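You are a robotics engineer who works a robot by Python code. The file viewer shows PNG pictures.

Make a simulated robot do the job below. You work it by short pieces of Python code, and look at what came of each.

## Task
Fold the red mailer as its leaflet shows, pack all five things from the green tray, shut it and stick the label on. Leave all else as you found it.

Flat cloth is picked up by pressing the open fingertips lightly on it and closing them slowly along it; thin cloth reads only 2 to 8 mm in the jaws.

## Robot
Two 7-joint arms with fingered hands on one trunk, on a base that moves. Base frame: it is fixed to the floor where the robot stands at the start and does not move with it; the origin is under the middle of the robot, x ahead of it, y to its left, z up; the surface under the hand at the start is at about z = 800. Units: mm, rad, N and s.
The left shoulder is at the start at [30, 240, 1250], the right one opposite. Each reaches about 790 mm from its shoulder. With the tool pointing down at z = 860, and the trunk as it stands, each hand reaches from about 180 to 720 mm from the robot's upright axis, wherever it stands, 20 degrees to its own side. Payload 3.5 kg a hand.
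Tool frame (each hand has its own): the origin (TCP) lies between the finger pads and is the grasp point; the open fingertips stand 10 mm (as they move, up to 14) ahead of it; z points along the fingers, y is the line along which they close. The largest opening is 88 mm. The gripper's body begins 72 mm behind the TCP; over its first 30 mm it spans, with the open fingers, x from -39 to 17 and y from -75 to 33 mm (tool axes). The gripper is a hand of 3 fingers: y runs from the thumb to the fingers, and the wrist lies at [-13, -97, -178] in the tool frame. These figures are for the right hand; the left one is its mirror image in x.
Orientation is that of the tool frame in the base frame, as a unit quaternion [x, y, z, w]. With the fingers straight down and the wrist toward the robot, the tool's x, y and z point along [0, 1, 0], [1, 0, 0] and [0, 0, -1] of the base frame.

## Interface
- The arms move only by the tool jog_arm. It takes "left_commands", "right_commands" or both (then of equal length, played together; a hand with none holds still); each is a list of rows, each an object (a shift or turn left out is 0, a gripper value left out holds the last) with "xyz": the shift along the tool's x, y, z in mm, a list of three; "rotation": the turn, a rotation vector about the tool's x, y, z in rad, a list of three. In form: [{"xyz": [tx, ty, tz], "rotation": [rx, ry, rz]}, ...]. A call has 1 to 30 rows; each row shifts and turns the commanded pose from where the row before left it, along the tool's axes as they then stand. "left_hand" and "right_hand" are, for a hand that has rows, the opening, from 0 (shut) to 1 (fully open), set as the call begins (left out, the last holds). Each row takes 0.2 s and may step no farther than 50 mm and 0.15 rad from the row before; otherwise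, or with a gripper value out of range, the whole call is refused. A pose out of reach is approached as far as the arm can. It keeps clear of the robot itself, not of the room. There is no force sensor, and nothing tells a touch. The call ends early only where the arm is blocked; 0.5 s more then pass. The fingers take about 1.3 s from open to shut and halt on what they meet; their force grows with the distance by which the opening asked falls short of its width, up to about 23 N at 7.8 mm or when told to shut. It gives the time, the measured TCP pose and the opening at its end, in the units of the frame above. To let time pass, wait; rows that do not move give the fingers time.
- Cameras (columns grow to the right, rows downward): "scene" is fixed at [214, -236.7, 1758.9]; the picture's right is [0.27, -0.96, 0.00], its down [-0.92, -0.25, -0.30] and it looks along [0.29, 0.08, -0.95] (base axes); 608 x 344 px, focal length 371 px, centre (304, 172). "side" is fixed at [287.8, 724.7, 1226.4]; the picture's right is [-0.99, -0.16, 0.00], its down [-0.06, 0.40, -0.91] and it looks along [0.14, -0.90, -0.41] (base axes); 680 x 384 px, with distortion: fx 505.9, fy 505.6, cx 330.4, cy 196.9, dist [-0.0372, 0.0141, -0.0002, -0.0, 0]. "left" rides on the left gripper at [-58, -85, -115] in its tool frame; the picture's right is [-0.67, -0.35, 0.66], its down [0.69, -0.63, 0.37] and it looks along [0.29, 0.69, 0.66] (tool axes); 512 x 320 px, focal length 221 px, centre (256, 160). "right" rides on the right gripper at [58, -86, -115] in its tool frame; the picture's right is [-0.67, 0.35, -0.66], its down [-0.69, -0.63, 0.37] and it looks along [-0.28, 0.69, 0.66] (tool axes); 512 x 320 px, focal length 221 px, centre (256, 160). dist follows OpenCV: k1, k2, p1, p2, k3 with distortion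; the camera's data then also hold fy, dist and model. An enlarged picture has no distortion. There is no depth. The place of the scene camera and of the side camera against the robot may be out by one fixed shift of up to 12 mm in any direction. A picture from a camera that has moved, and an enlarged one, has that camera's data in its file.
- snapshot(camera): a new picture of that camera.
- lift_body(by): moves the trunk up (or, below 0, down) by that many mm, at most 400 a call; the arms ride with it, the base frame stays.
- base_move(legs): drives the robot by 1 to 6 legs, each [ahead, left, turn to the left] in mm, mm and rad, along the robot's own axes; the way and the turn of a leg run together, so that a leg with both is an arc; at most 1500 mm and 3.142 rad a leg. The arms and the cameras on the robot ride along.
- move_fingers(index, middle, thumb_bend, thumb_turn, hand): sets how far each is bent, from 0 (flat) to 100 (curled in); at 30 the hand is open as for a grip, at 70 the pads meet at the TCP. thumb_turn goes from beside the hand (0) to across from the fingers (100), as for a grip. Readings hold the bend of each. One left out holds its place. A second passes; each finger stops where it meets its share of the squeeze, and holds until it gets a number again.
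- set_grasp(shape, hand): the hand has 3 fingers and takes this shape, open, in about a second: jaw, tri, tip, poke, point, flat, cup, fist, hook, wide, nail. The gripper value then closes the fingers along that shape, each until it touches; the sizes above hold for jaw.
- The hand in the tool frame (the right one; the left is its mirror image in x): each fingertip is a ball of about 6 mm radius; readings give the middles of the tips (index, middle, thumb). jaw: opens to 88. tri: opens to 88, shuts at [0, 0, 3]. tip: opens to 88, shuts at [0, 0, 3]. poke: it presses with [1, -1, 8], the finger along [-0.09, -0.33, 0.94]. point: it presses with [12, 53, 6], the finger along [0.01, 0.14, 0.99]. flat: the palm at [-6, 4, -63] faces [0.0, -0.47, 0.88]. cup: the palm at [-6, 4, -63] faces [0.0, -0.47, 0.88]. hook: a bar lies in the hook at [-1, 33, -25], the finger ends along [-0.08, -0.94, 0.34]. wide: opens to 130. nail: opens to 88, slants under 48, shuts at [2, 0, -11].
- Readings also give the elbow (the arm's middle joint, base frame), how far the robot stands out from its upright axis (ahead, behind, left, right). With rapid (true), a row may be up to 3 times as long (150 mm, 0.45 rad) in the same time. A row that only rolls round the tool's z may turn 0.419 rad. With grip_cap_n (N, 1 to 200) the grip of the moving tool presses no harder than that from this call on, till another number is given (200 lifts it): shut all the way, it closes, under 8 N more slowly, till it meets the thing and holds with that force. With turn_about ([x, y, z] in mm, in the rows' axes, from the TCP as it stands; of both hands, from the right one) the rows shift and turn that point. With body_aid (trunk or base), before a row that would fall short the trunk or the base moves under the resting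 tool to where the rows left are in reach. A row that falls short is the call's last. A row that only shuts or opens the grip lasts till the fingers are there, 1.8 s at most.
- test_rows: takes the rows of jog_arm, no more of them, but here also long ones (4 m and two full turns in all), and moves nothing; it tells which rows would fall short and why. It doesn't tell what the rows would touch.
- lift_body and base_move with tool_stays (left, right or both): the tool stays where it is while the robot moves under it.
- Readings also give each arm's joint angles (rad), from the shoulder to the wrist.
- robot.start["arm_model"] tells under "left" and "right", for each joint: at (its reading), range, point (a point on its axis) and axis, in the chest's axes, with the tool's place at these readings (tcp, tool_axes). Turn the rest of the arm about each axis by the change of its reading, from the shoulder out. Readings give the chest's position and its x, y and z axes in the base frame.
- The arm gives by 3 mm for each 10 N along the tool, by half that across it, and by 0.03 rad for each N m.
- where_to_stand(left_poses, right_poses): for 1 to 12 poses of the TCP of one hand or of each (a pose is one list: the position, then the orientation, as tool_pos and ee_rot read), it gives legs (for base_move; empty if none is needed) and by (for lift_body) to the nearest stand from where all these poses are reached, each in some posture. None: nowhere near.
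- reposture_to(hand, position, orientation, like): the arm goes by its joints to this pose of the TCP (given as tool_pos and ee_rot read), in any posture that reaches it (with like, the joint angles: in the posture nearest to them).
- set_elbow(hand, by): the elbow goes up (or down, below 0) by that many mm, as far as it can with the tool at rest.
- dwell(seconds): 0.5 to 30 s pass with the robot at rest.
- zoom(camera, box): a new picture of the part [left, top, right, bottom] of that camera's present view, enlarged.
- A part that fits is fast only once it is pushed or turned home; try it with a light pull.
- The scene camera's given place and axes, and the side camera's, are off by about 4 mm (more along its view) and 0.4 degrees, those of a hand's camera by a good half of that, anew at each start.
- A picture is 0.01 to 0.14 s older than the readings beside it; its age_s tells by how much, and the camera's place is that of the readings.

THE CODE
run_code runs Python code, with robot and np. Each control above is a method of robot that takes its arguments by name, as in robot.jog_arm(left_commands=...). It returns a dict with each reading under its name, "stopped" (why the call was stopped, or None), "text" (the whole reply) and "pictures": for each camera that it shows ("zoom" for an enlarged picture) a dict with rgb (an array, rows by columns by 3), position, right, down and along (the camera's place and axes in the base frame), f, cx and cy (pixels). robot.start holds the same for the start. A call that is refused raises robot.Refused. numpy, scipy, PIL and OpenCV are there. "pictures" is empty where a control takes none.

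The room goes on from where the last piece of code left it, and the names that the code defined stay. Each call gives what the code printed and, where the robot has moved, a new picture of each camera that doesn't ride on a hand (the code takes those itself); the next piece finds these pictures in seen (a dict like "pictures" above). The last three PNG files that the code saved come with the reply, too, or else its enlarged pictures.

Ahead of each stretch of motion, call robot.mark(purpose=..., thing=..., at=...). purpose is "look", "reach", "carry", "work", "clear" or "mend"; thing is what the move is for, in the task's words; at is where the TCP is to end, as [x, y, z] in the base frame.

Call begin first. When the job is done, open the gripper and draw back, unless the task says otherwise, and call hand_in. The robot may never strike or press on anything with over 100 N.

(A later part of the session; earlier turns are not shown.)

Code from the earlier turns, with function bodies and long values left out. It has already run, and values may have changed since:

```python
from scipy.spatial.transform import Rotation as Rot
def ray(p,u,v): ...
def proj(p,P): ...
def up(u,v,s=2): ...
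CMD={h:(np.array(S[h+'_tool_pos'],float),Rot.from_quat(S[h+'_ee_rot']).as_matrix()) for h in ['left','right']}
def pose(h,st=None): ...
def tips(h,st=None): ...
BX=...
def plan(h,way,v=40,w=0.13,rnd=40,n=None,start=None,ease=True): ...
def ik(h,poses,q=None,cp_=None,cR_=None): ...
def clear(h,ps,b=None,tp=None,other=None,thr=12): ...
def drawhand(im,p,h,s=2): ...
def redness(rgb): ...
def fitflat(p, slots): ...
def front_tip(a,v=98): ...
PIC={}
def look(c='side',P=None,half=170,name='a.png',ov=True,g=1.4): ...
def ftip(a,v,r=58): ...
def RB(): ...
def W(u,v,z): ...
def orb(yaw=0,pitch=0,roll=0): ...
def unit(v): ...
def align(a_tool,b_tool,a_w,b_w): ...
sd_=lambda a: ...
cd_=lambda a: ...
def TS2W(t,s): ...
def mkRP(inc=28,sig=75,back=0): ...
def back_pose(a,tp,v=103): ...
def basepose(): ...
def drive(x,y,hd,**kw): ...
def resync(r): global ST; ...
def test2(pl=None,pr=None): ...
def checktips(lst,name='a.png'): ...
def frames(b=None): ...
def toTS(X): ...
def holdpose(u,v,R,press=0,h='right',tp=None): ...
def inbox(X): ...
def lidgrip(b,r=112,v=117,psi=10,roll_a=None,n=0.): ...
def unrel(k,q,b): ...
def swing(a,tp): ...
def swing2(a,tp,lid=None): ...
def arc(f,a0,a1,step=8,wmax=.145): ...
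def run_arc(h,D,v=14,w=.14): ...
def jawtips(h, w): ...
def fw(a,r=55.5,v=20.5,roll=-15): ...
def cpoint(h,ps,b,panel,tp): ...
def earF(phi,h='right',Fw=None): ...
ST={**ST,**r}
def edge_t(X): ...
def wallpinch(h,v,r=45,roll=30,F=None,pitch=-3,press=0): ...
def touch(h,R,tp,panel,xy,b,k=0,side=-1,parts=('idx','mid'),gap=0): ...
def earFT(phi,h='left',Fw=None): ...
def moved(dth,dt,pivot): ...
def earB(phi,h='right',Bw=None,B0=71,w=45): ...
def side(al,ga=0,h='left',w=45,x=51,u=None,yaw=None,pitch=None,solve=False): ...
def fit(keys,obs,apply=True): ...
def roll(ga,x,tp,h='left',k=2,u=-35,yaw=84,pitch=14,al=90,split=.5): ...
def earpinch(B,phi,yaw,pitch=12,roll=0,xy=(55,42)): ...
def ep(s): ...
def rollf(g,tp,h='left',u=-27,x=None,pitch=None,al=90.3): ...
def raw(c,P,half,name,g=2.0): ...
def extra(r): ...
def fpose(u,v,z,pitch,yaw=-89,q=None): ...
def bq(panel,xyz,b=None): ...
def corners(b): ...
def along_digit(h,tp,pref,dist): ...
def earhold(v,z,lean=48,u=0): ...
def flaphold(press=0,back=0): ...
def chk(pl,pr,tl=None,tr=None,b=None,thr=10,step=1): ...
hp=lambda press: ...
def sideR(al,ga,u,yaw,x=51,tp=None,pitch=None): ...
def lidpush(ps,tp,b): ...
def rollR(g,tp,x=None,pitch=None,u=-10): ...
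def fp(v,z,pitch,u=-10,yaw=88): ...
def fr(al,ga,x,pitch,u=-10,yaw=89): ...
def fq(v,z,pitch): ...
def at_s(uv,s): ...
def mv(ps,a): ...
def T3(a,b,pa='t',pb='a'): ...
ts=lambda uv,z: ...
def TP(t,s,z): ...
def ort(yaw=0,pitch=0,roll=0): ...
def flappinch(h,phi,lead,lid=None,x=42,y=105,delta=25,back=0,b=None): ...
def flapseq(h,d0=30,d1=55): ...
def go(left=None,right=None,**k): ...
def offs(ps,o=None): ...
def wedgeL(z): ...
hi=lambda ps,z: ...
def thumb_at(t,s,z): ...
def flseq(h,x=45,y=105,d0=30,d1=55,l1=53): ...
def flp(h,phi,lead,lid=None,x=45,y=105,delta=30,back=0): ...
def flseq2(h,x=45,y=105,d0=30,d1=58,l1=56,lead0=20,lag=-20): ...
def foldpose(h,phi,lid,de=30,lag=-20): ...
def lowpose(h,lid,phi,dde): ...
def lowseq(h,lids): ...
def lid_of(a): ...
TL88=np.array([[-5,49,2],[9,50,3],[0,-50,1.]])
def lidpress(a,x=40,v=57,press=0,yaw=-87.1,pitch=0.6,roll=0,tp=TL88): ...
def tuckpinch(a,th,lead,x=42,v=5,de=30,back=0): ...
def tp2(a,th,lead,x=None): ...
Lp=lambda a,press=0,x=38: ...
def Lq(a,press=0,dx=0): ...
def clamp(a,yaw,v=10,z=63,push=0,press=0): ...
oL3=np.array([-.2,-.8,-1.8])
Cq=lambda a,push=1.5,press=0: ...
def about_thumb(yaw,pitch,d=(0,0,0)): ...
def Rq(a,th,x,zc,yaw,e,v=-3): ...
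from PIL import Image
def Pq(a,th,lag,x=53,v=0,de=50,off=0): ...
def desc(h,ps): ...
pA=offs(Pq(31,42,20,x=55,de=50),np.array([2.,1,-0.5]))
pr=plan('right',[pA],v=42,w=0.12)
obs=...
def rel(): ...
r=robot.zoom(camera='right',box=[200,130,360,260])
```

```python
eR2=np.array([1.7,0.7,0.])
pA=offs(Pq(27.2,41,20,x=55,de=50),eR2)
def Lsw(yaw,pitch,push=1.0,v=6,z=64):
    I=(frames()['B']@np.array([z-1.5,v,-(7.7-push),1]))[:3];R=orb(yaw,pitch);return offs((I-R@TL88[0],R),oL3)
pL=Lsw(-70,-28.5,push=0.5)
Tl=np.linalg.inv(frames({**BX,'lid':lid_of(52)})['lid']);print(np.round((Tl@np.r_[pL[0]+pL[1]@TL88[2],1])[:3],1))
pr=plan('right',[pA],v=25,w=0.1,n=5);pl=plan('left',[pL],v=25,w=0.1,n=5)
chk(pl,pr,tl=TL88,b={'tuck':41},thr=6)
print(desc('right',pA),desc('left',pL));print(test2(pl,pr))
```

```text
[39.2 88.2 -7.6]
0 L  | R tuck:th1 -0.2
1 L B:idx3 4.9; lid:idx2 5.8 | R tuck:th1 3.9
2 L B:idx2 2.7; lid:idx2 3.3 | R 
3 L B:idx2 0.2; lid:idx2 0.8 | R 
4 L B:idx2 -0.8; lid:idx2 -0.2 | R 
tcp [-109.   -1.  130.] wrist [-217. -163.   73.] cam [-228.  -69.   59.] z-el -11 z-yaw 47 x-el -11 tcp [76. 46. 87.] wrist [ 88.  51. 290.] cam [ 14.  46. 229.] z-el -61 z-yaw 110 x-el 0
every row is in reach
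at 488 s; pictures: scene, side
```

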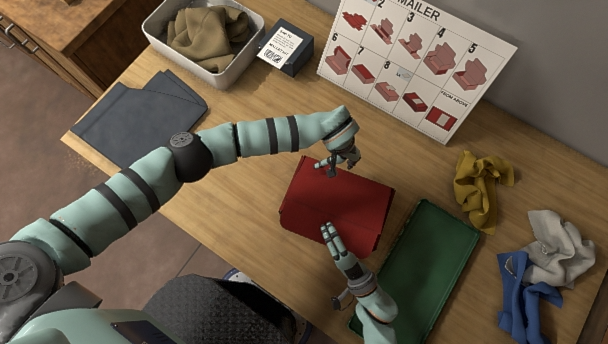

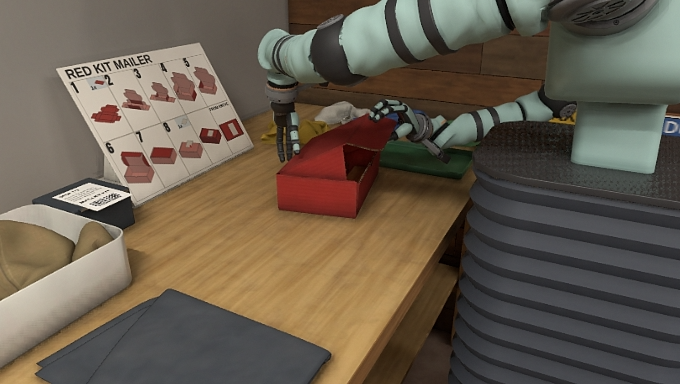

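```python
robot.mark(purpose='reach',thing="the red mailer's front tuck",at=[float(x) for x in pA[0]])
r=go(left=pl,right=pr)
print(ST['left_fingertips'],ST['right_fingertips'])
look('side',W(0,0,90),150,'a.png',ov=False);raw('side',W(0,0,90),150,'a.png');raw('scene',W(0,0,90),150,'b.png')
r=robot.zoom(camera='right',box=[130,100,370,280]);Image.fromarray(r['pictures']['zoom']['rgb']).resize((960,720)).save('c.png')
```

```text
left pos [ 523.9 -220.6  889.5] err [0.81 0.89 2.4 ] rot [-0.007, -0.004, -0.002] w 82.1 bend [31.0, 30.0, 34.0, 97.0] elbow [380.5, 22.9, 1135.8]
right pos [ 334.2 -249.6  929.8] err [-0.54 -0.46 -0.68] rot [0.001, 0.006, -0.006] w 37.4 bend [53.0, 53.0, 54.0, 100.0] elbow [-59.1, -461.7, 971.2]
t 489.5 chest [-6.5, -66.3, 1230.9]
[[-5.0, 48.7, 3.4], [10.0, 50.0, 2.9], [-0.1, -50.5, 1.6]] [[5.3, 25.2, 2.6], [-8.8, 24.9, 3.0], [-0.1, -25.4, 2.1]]
at 489 s; pictures: scene, side, a.png, b.png, c.png
```

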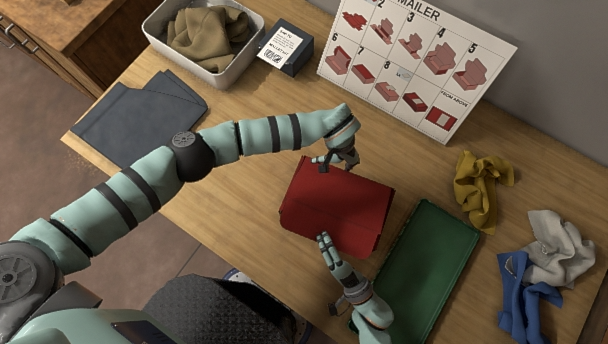

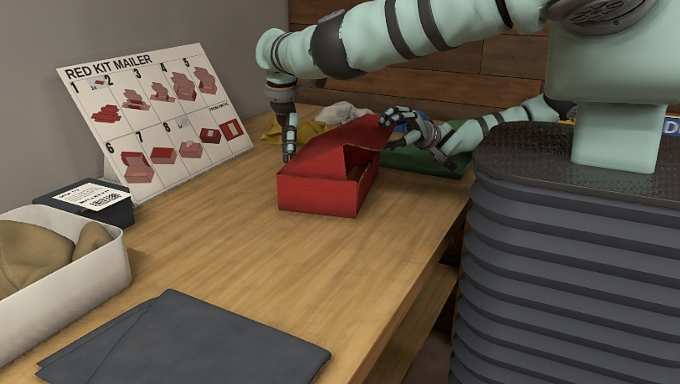

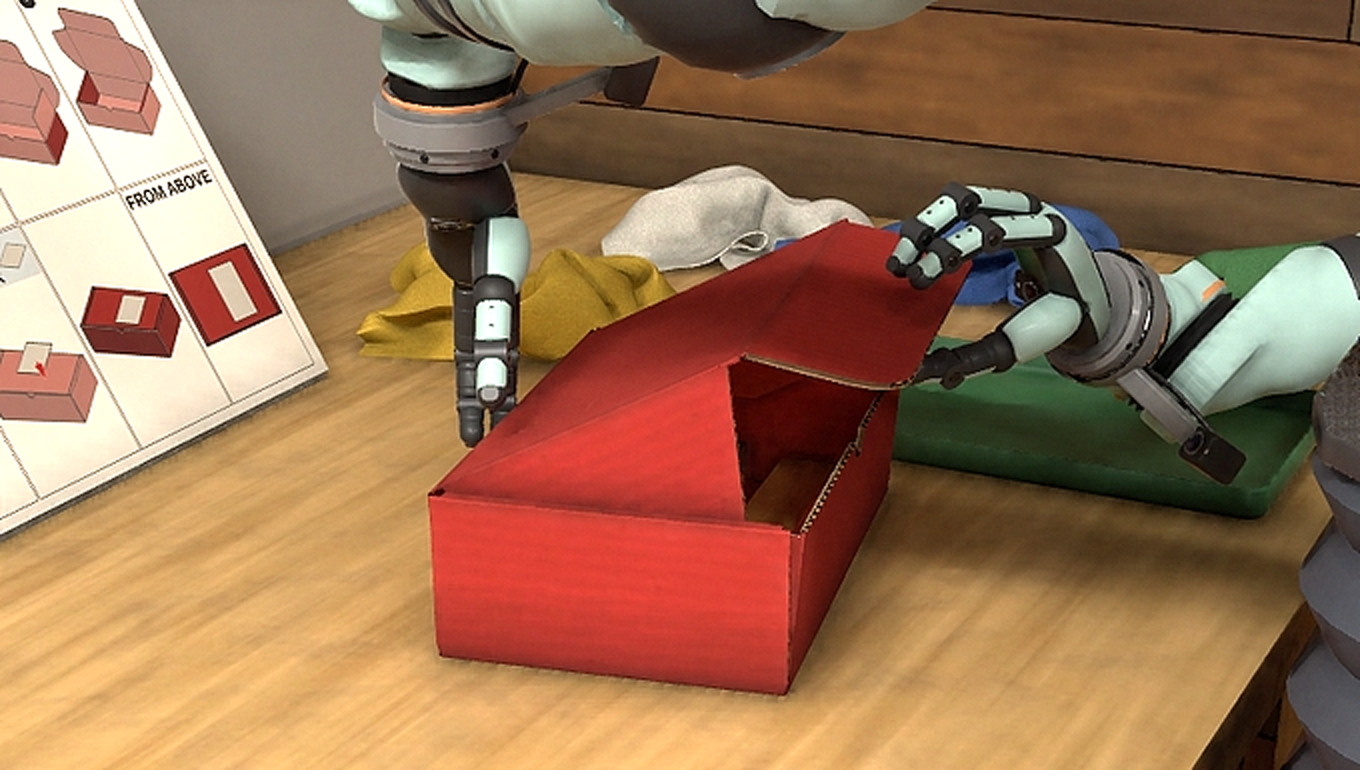

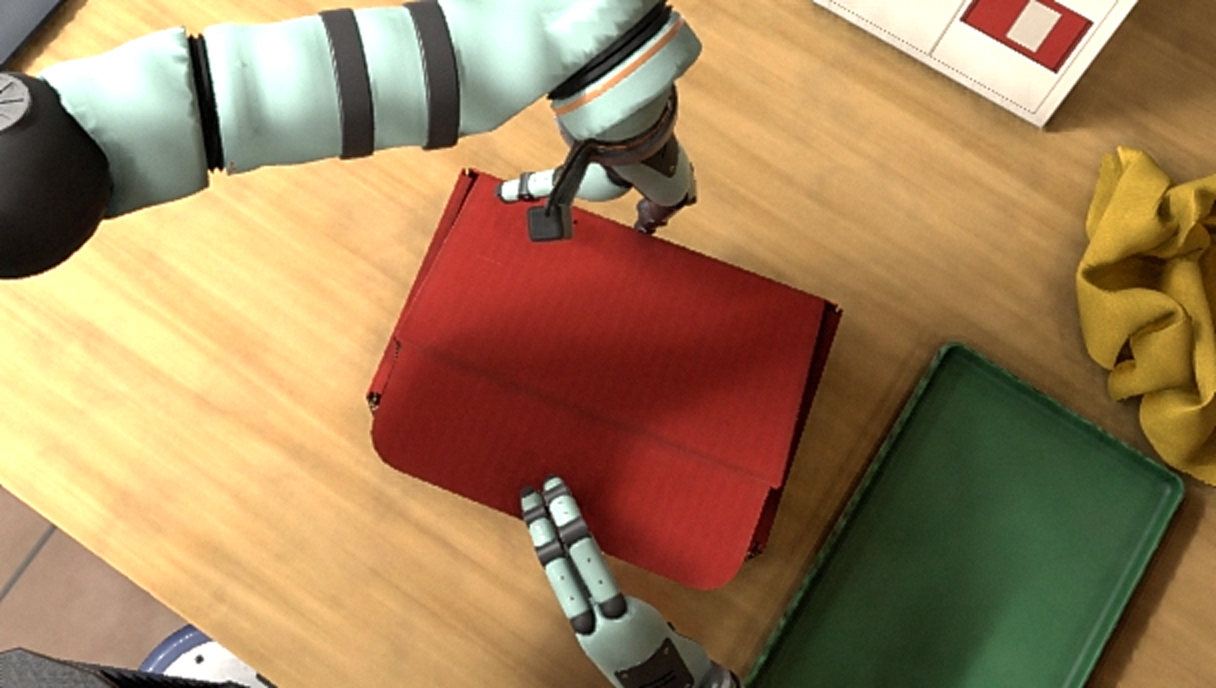

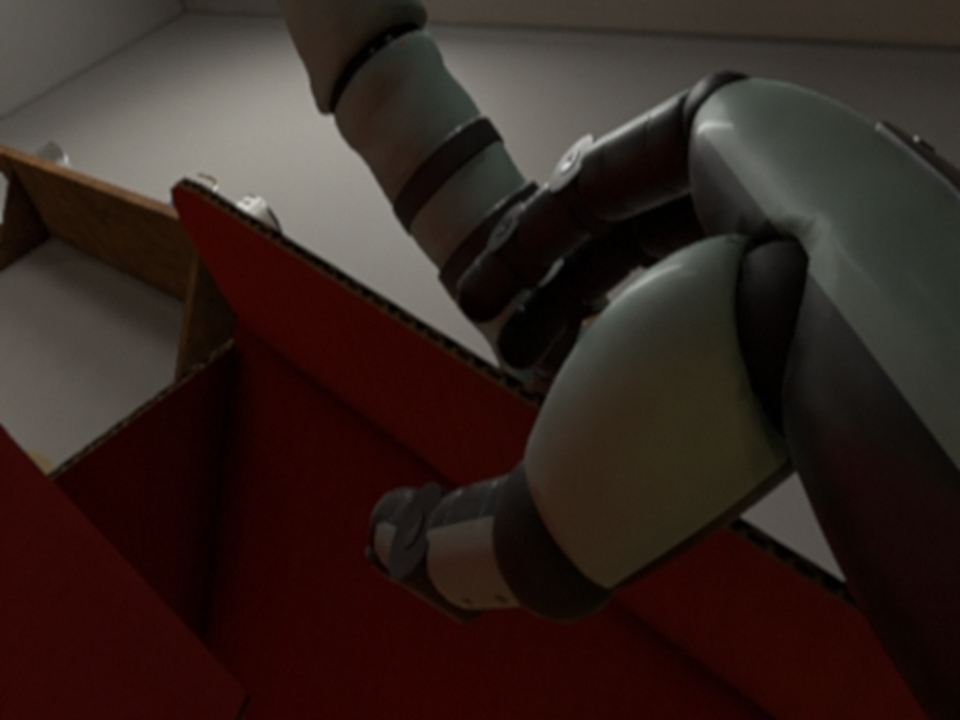

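```python
obs=[('a','oL',(74,-77.5,-1.5),(429,495)),('a','oL',(74,77.5,-1.5),(792,533)),('a','base',(77.5,124.2,-1.5),(440,655)),('a','base',(-77.5,124.2,-1.5),(787,693)),('a','lid',(150,112.5,-1.5),(744,354)),
('b','oL',(74,-77.5,-1.5),(463,168)),('b','oL',(74,77.5,-1.5),(366,395)),('b','oR',(74,77.5,-1.5),(843,309)),('b','lid',(150,112.5,0),(393,339)),('b','lid',(150,-112.5,0),(783,488)),('a','tuck',(67,88,0),(915,378)),('a','lid',(150,-112.5,-1.5),(848,220))]
fit(['x','y','th','B','lid','tuck'],obs,apply=True)
print('a',180-BX['B']-BX['lid']);rel()
# where the cameras see my fingertips against the readings
for k in 'ab':
    for h in('right','left'): print(k,h,[np.round(proj(PIC[k],t)[0]*2,0) for t in tips(h)])
from scipy.interpolate import PchipInterpolator
key=np.array([[0,27.4,38,21,55],[0.25,39,44,15,54],[0.5,48,60,17,54],[0.75,50.5,83,31,54],[1,50,106,44,54]])
S=PchipInterpolator(key[:,0],key[:,1:]);n=22
ss=np.linspace(0,1,n+1)[1:];ss=0.5*ss+0.5*(0.5-0.5*np.cos(np.pi*ss))
KF=S(ss);pr=[offs(Pq(a,th,lag,x=x,de=50),eR2*0.6) for a,th,lag,x in KF]
print(np.round([np.linalg.norm(b[0]-a[0]) for a,b in zip([CMD['right']]+pr,pr)],1));print(np.round([Rot.from_matrix(a[1].T@b[1]).magnitude() for a,b in zip([CMD['right']]+pr,pr)],2))
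chk(None,pr,tr=jawtips('right',6),b=[{'lid':lid_of(k[0]),'tuck':k[1]} for k in KF],thr=18,step=2);print(clear('right',pr[-1],{'lid':lid_of(50),'tuck':106},jawtips('right',6),thr=25))
print(test2(None,pr))
o=ik('right',pr);print([(np.round(x[0],2),np.round(x[1],0)) for x in o[::7]])
```

```text
{'x': 442.7, 'y': -259.2, 'th': -0.1039, 'B': 88.9, 'lid': 63.5, 'tuck': 37.0} res mm [1.4 1.1 1.6 2.2 0.9 0.6 1.  0.4 1.4 2.3 0.1 1.6]
a 27.692351381438357
R tips box [array([-111.2,   10.2,  152.7]), array([-100.5,    1.2,  154.8]), array([-107.4,   -7. ,  104.9])]
R tips tuck [array([ 54.2,  10.2, -17.5]), array([ 43.3,   1.2, -17.9]), array([58.2, -7. , 30.3])]
L tips box [array([86. ,  6.2, 63.6]), array([100.6,   9.9,  63.4]), array([ 61.3,  89.4, 111.9])]
L idx on B [62.2  6.2 -8.2] thumb on lid [ 32.1  89.4 -25.4]
Dc [204.7, 195.7]
a right [array([923., 278.]), array([902., 266.]), array([916., 370.])]
a left [array([502., 430.]), array([470., 431.]), array([490., 393.])]
b right [array([530., 500.]), array([553., 487.]), array([558., 517.])]
b left [array([642., 228.]), array([644., 205.]), array([506., 191.])]
[7.7 4.9 5.4 5.7 5.8 5.8 5.7 5.8 5.3 4.3 3.1 3.3 3.9 4.4 4.5 4.4 4.2 3.9 3.5 3.1 2.7 2.3]
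[0.08 0.02 0.02 0.02 0.01 0.01 0.   0.01 0.02 0.03 0.05 0.05 0.06 0.07 0.07 0.06 0.06 0.06 0.05 0.05 0.04 0.03]
0 L  | R tuck:mid3 0.3
2 L  | R tuck:mid3 0.5
4 L  | R tuck:mid3 0.7
6 L  | R tuck:mid3 0.7
8 L  | R tuck:mid3 0.6
10 L  | R tuck:mid3 0.5
12 L  | R tuck:mid3 0.0
14 L  | R tuck:th2 -1.5
16 L  | R tuck:th2 -2.9
18 L  | R tuck:th2 -3.6
20 L  | R tuck:th3 -4.4
F:ring 23.4; tuck:th3 -4.6; table:cam 19.4
every row is in reach
[(array([ 0.09,  0.62, -0.63,  1.69, -0.41,  0.92,  0.35]), array([ -59., -468.,  975.])), (array([ 0.15,  0.61, -0.61,  1.73, -0.35,  0.86,  0.44]), array([ -43., -472.,  977.])), (array([ 0.21,  0.56, -0.59,  1.6 , -0.5 ,  1.  ,  0.18]), array([ -18., -464.,  972.])), (array([ 0.23,  0.45, -0.55,  1.46, -0.63,  1.15, -0.2 ]), array([  -5., -439.,  960.]))]
at 489 s; pictures: scene, side
```

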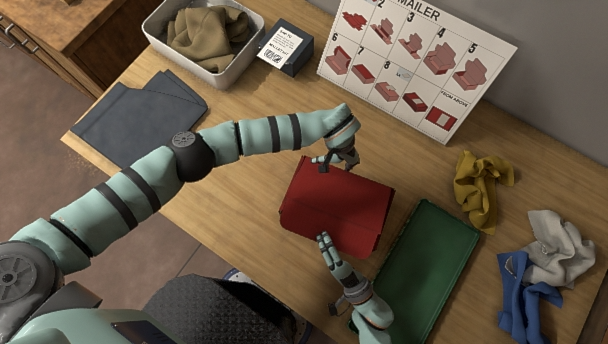

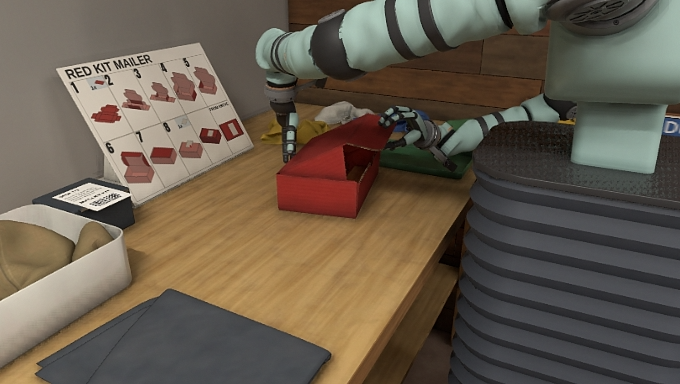

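```python
p0=offs(Pq(27.6,37.5,21,x=54,de=50),eR2*0.5)
robot.mark(purpose='reach',thing="the red mailer's front tuck",at=[float(x) for x in p0[0]])
r=go(right=plan('right',[p0],n=3)+[p0]*4,rh=0,grip_cap_n=15)
print(ST['right_fingertips'],ST['right_width'])
if ST['right_width']<9:
    pr=[offs(Pq(a,th,lag,x=x,de=50),eR2*0.6) for a,th,lag,x in KF]
    robot.mark(purpose='work',thing="the red mailer's front tuck",at=[float(x) for x in pr[-1][0]])
    r=go(right=pr)
    print(ST['right_fingertips'],ST['left_fingertips'])
raw('side',W(0,0,100),150,'a.png');raw('scene',W(0,0,100),150,'b.png')
r=robot.snapshot(camera='right');Image.fromarray(r['pictures']['right']['rgb']).resize((1024,640)).save('c.png')
```

```text
left pos [ 523.7 -220.4  889.5] err [0.61 1.09 2.4 ] rot [-0.007, -0.004, -0.002] w 80.4 bend [32.0, 30.0, 34.0, 97.0] elbow [380.5, 22.9, 1135.8]
right pos [ 332.9 -248.9  934.8] err [-0.94  0.63 -0.65] rot [0.007, -0.001, -0.001] w 0.2 bend [70.0, 71.0, 68.0, 100.0] elbow [-63.2, -470.9, 976.9]
t 491.5 chest [-6.7, -66.1, 1230.9]
[[5.7, 3.1, 4.6], [-9.1, 3.5, 3.4], [-0.7, -8.4, 2.0]] 0.2
left pos [ 525.9 -220.4  887.4] err [2.81 1.09 0.3 ] rot [-0.006, -0.009, 0.005] w 79.9 bend [38.0, 30.0, 34.0, 97.0] elbow [380.5, 22.9, 1135.8]
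right pos [ 388.  -254.2  949. ] err [-4.71  0.88  4.36] rot [0.026, -0.013, 0.017] w 2.0 bend [67.0, 70.0, 68.0, 99.0] elbow [-4.6, -440.3, 962.7]
t 496.3 chest [-6.7, -66.4, 1230.7]
[[10.9, 5.7, 3.4], [-10.2, 5.8, 3.2], [4.2, -12.6, 3.1]] [[-4.5, 40.3, 4.1], [10.0, 50.0, 2.9], [-0.1, -50.5, 1.6]]
at 498 s; pictures: scene, side, a.png, b.png, c.png
```

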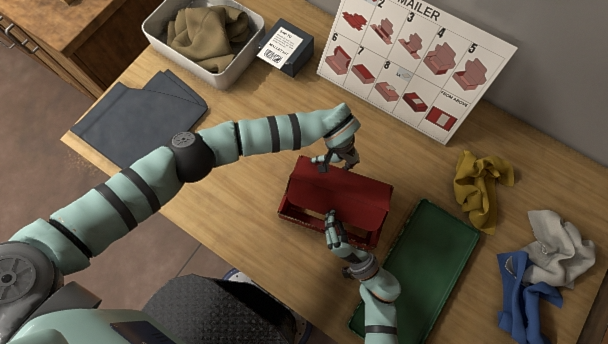

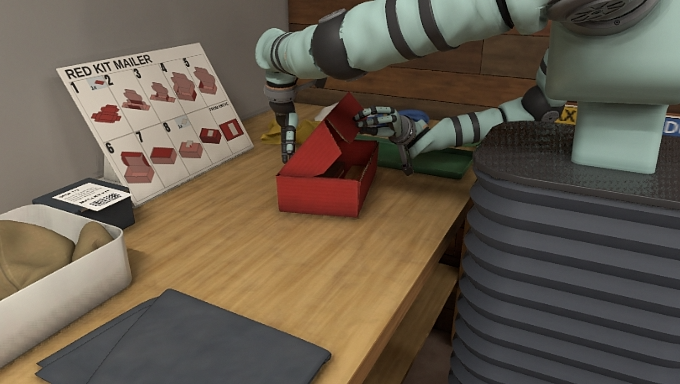

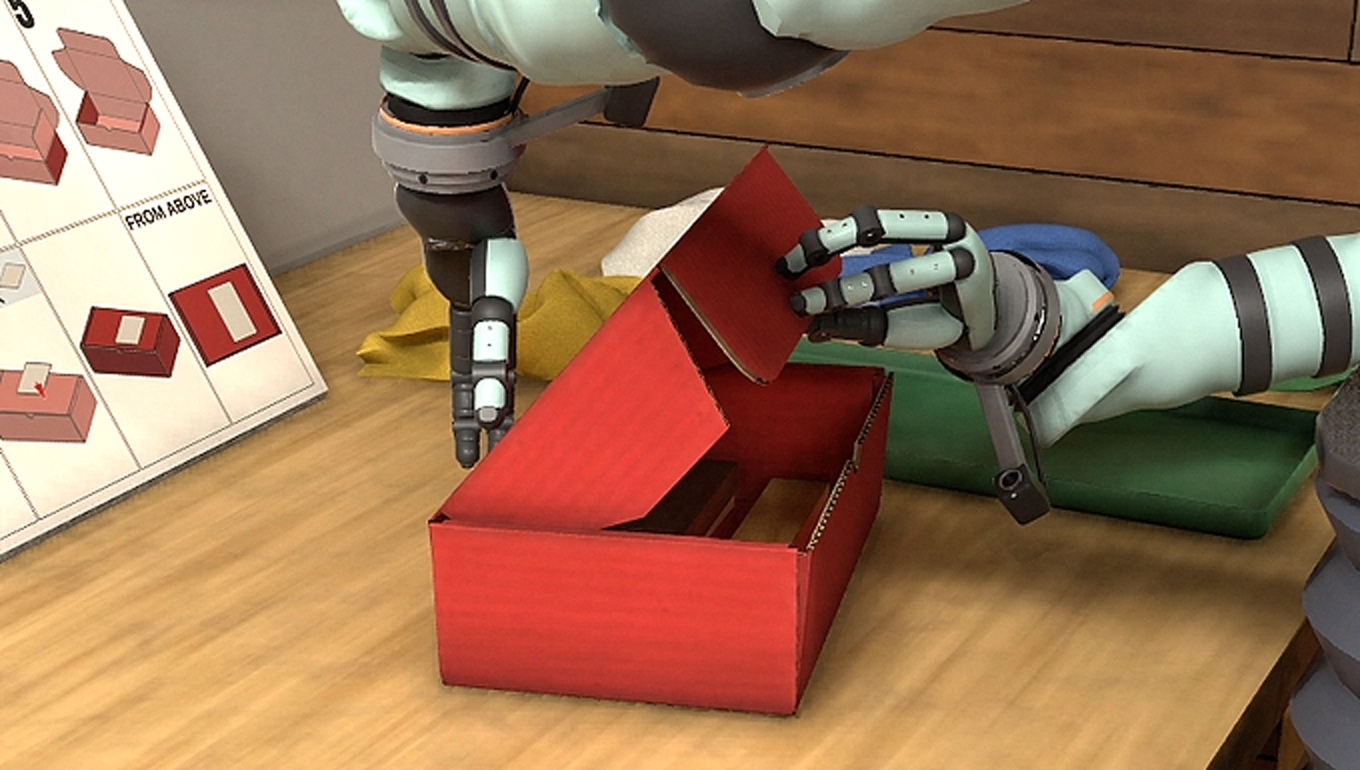

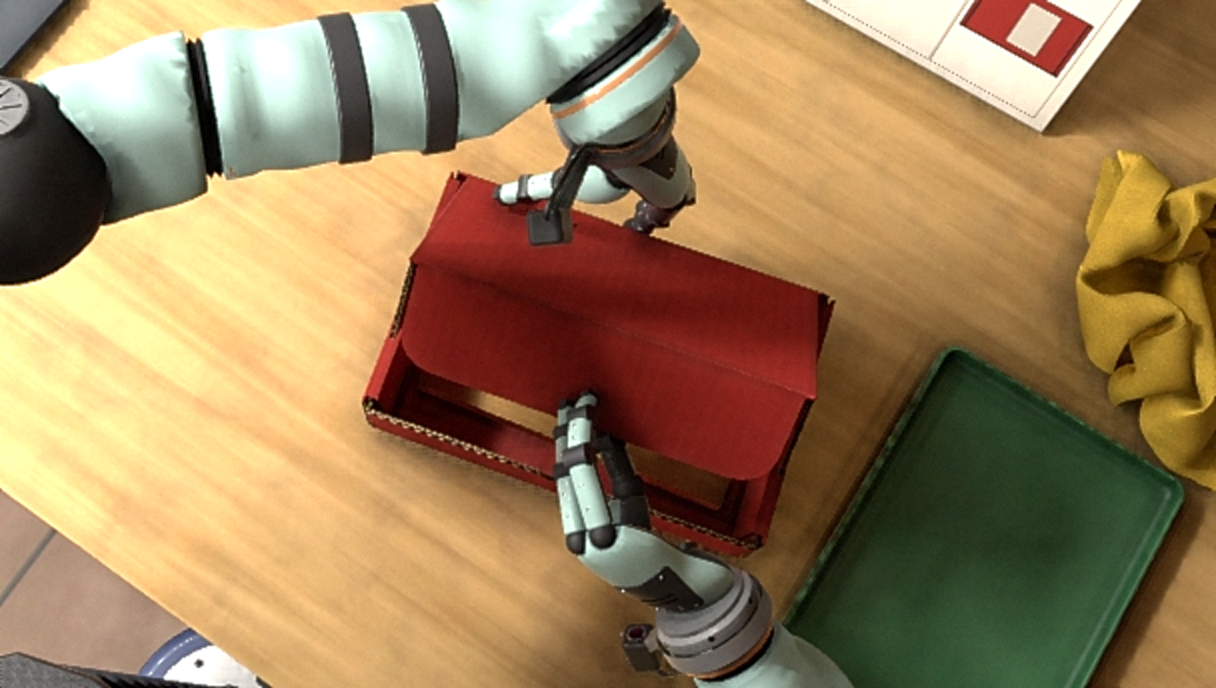

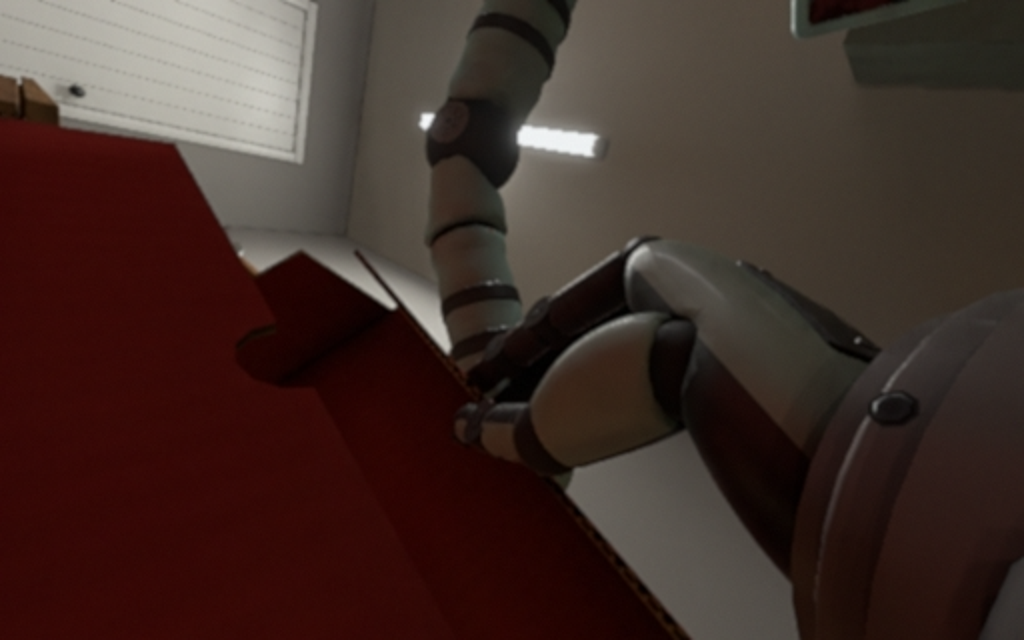

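```python
BX.update(lid=lid_of(51),tuck=100)
obs=[('a','oL',(74,-77.5,-1.5),(428,521)),('a','oL',(74,77.5,-1.5),(797,548)),('a','base',(77.5,124.2,-1.5),(443,683)),('a','base',(-77.5,124.2,-1.5),(796,714)),('a','lid',(151,112.5,-1.5),(660,266)),
('b','oL',(74,-77.5,-1.5),(452,172)),('b','oL',(74,77.5,-1.5),(362,400)),('b','oR',(74,77.5,-1.5),(835,301)),('b','lid',(150,112.5,0),(411,260)),('b','lid',(150,-112.5,0),(816,398)),('a','tuck',(67,88,0),(776,373)),('a','lid',(151,-112.5,-1.5),(766,146)),('b','tuck',(67,88,0),(423,369)),('b','tuck',(67,-88,0),(748,479))]
fit(['x','y','th','B','lid','tuck'],obs,apply=False)
fit(['x','y','th','B','lid','tuck','pt','z'],obs,apply=False)
fit(['x','y','th','B','lid','tuck'],obs,apply=True)
print('a',180-BX['B']-BX['lid']);rel()
look('side',W(0,0,100),110,'c.png');look('scene',W(0,0,100),130,'d.png')
raw('side',W(-60,60,110),65,'e.png')
```

```text
{'x': 444.7, 'y': -255.5, 'th': -0.0699, 'B': 85.4, 'lid': 45.3, 'tuck': 96.0} res mm [1.9 2.6 2.  3.3 3.7 0.8 2.1 0.7 0.7 0.5 0.9 4.3 4.  9.9]
{'x': 443.3, 'y': -255.0, 'th': -0.0716, 'B': 84.4, 'lid': 47.8, 'tuck': 95.3, 'pt': 0.9, 'z': 2.4} res mm [ 1.4  0.9  0.7  0.7  4.   0.7  0.9  0.5  0.5  0.9  0.9  4.2  3.5 10.4]
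{'x': 444.7, 'y': -255.5, 'th': -0.0699, 'B': 85.4, 'lid': 45.3, 'tuck': 96.0} res mm [1.9 2.6 2.  3.3 3.7 0.8 2.1 0.7 0.7 0.5 0.9 4.3 4.  9.9]
a 49.26111943845681
R tips box [array([-60.2,   9.4, 146.7]), array([-51.7,  -4.7, 159.9]), array([-51.4,  -4.7, 136.6])]
R tips tuck [array([60.6,  9.4, -4.3]), array([45.2, -4.7, -7.2]), array([61.9, -4.7,  9.1])]
L tips box [array([84.9,  7.4, 64.8]), array([101.6,   3.2,  61.4]), array([ 64.2,  83.7, 109.7])]
L idx on B [63.8  7.4 -3.3] thumb on lid [38.7 83.7 -9.4]
Dc [159.9, 159.1]
at 503 s; pictures: c.png, d.png, e.png
```

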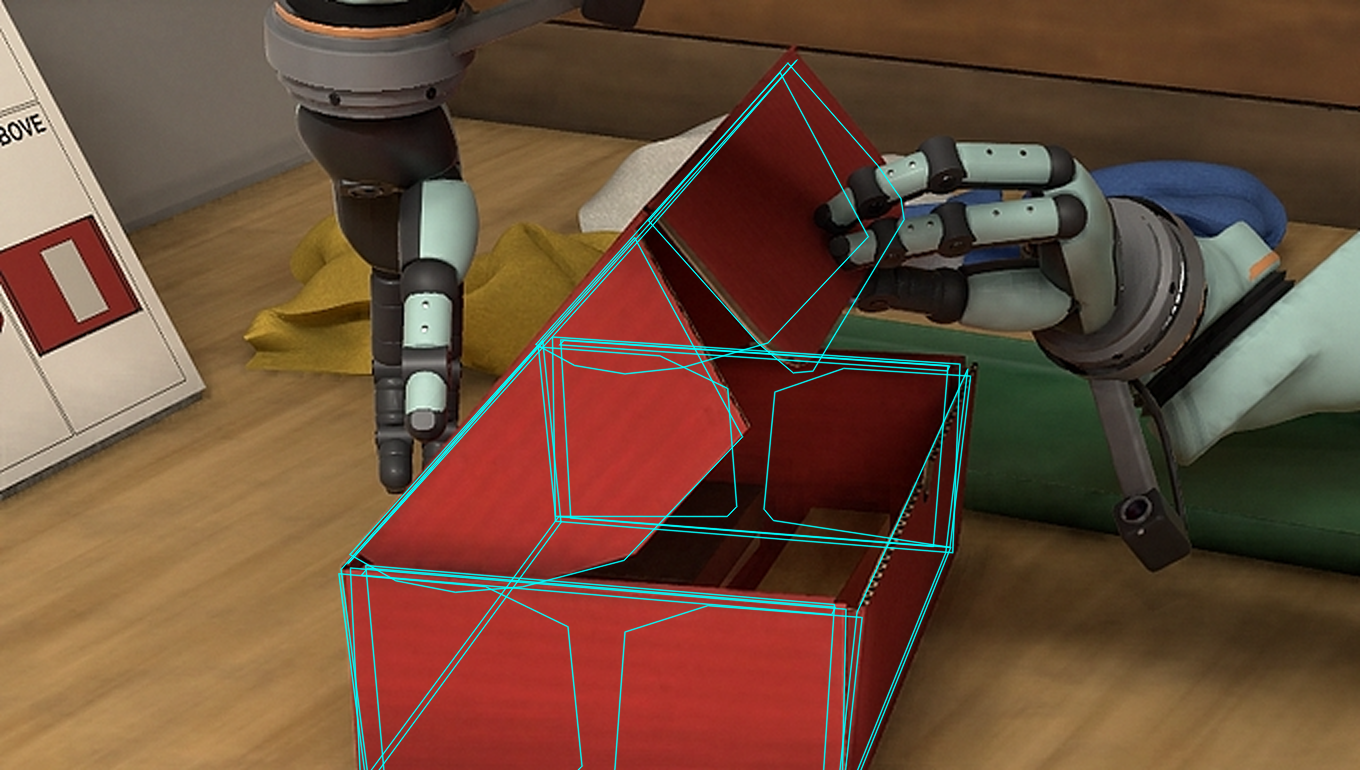

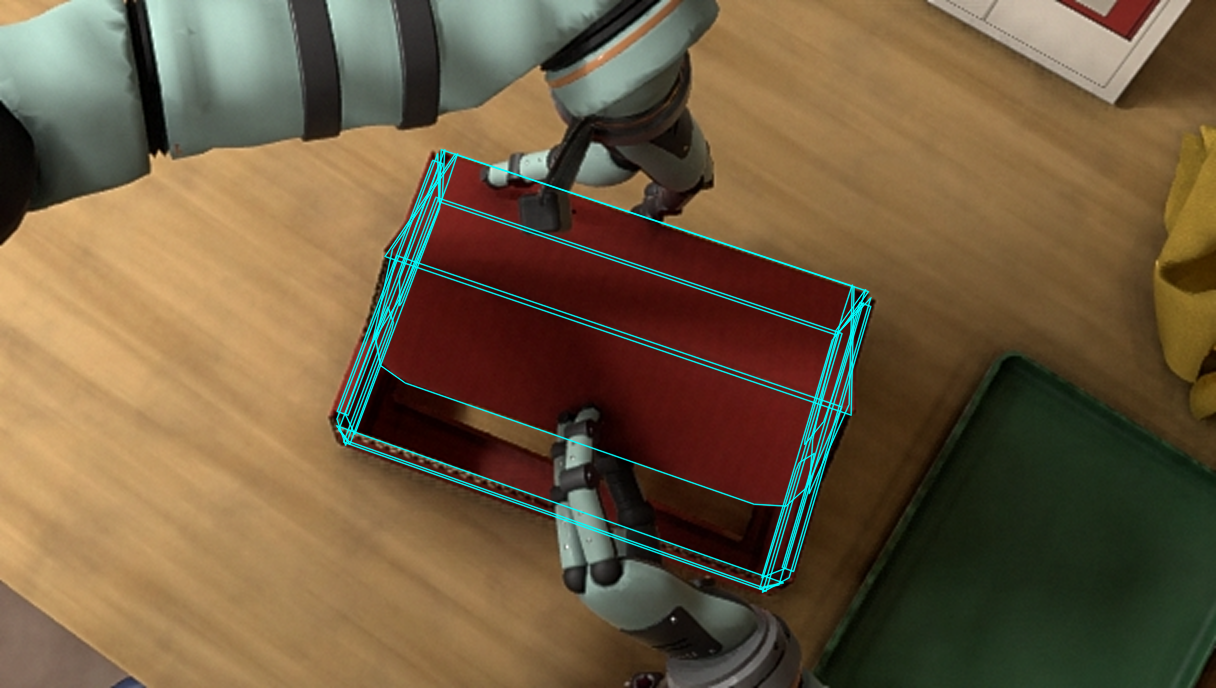

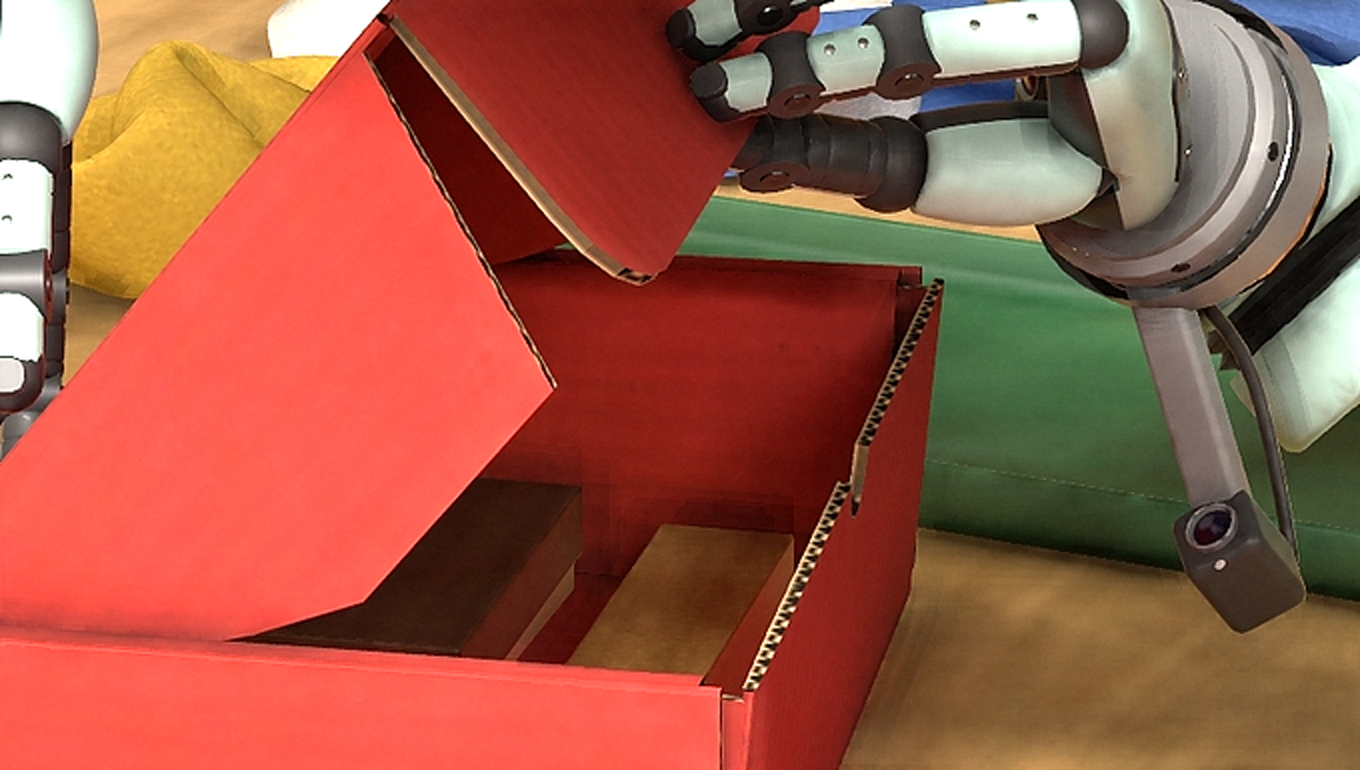

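```python
raw('side',W(0,100,120),100,'c.png')
def onv(pic,uv,v):
    p=PIC[pic];o=p['position'];d=ray(p,*up(*uv))
    d=d[1] if isinstance(d,tuple) else d
    ob=inbox(o);db=RB().T@d;t=(v-ob[1])/db[1];return ob+t*db
for nm,uv,v in[('crease',(390,18),107.5),('tip88',(657,274),88),('tip102',(626,274),102),('48',(573,232),107.5),('wall top',(751,688),120.3),('wall top far',(938,282),-120.3),('flap tip',(556,386),112.5),('side wall front top',(722,688),122.7)]:
    print(nm,np.round(onv('e',uv,v),1))
```

```text
crease [-15.4 107.5 190.2]
tip88 [-59.2  88.  141.2]
tip102 [-56.2 102.  145.4]
48 [-47.8 107.5 154.1]
wall top [-83.  120.3  77. ]
wall top far [ -83.3 -120.3   75.9]
flap tip [-46.  112.5 127.6]
side wall front top [-78.2 122.7  77.5]
at 505 s; pictures: c.png
```

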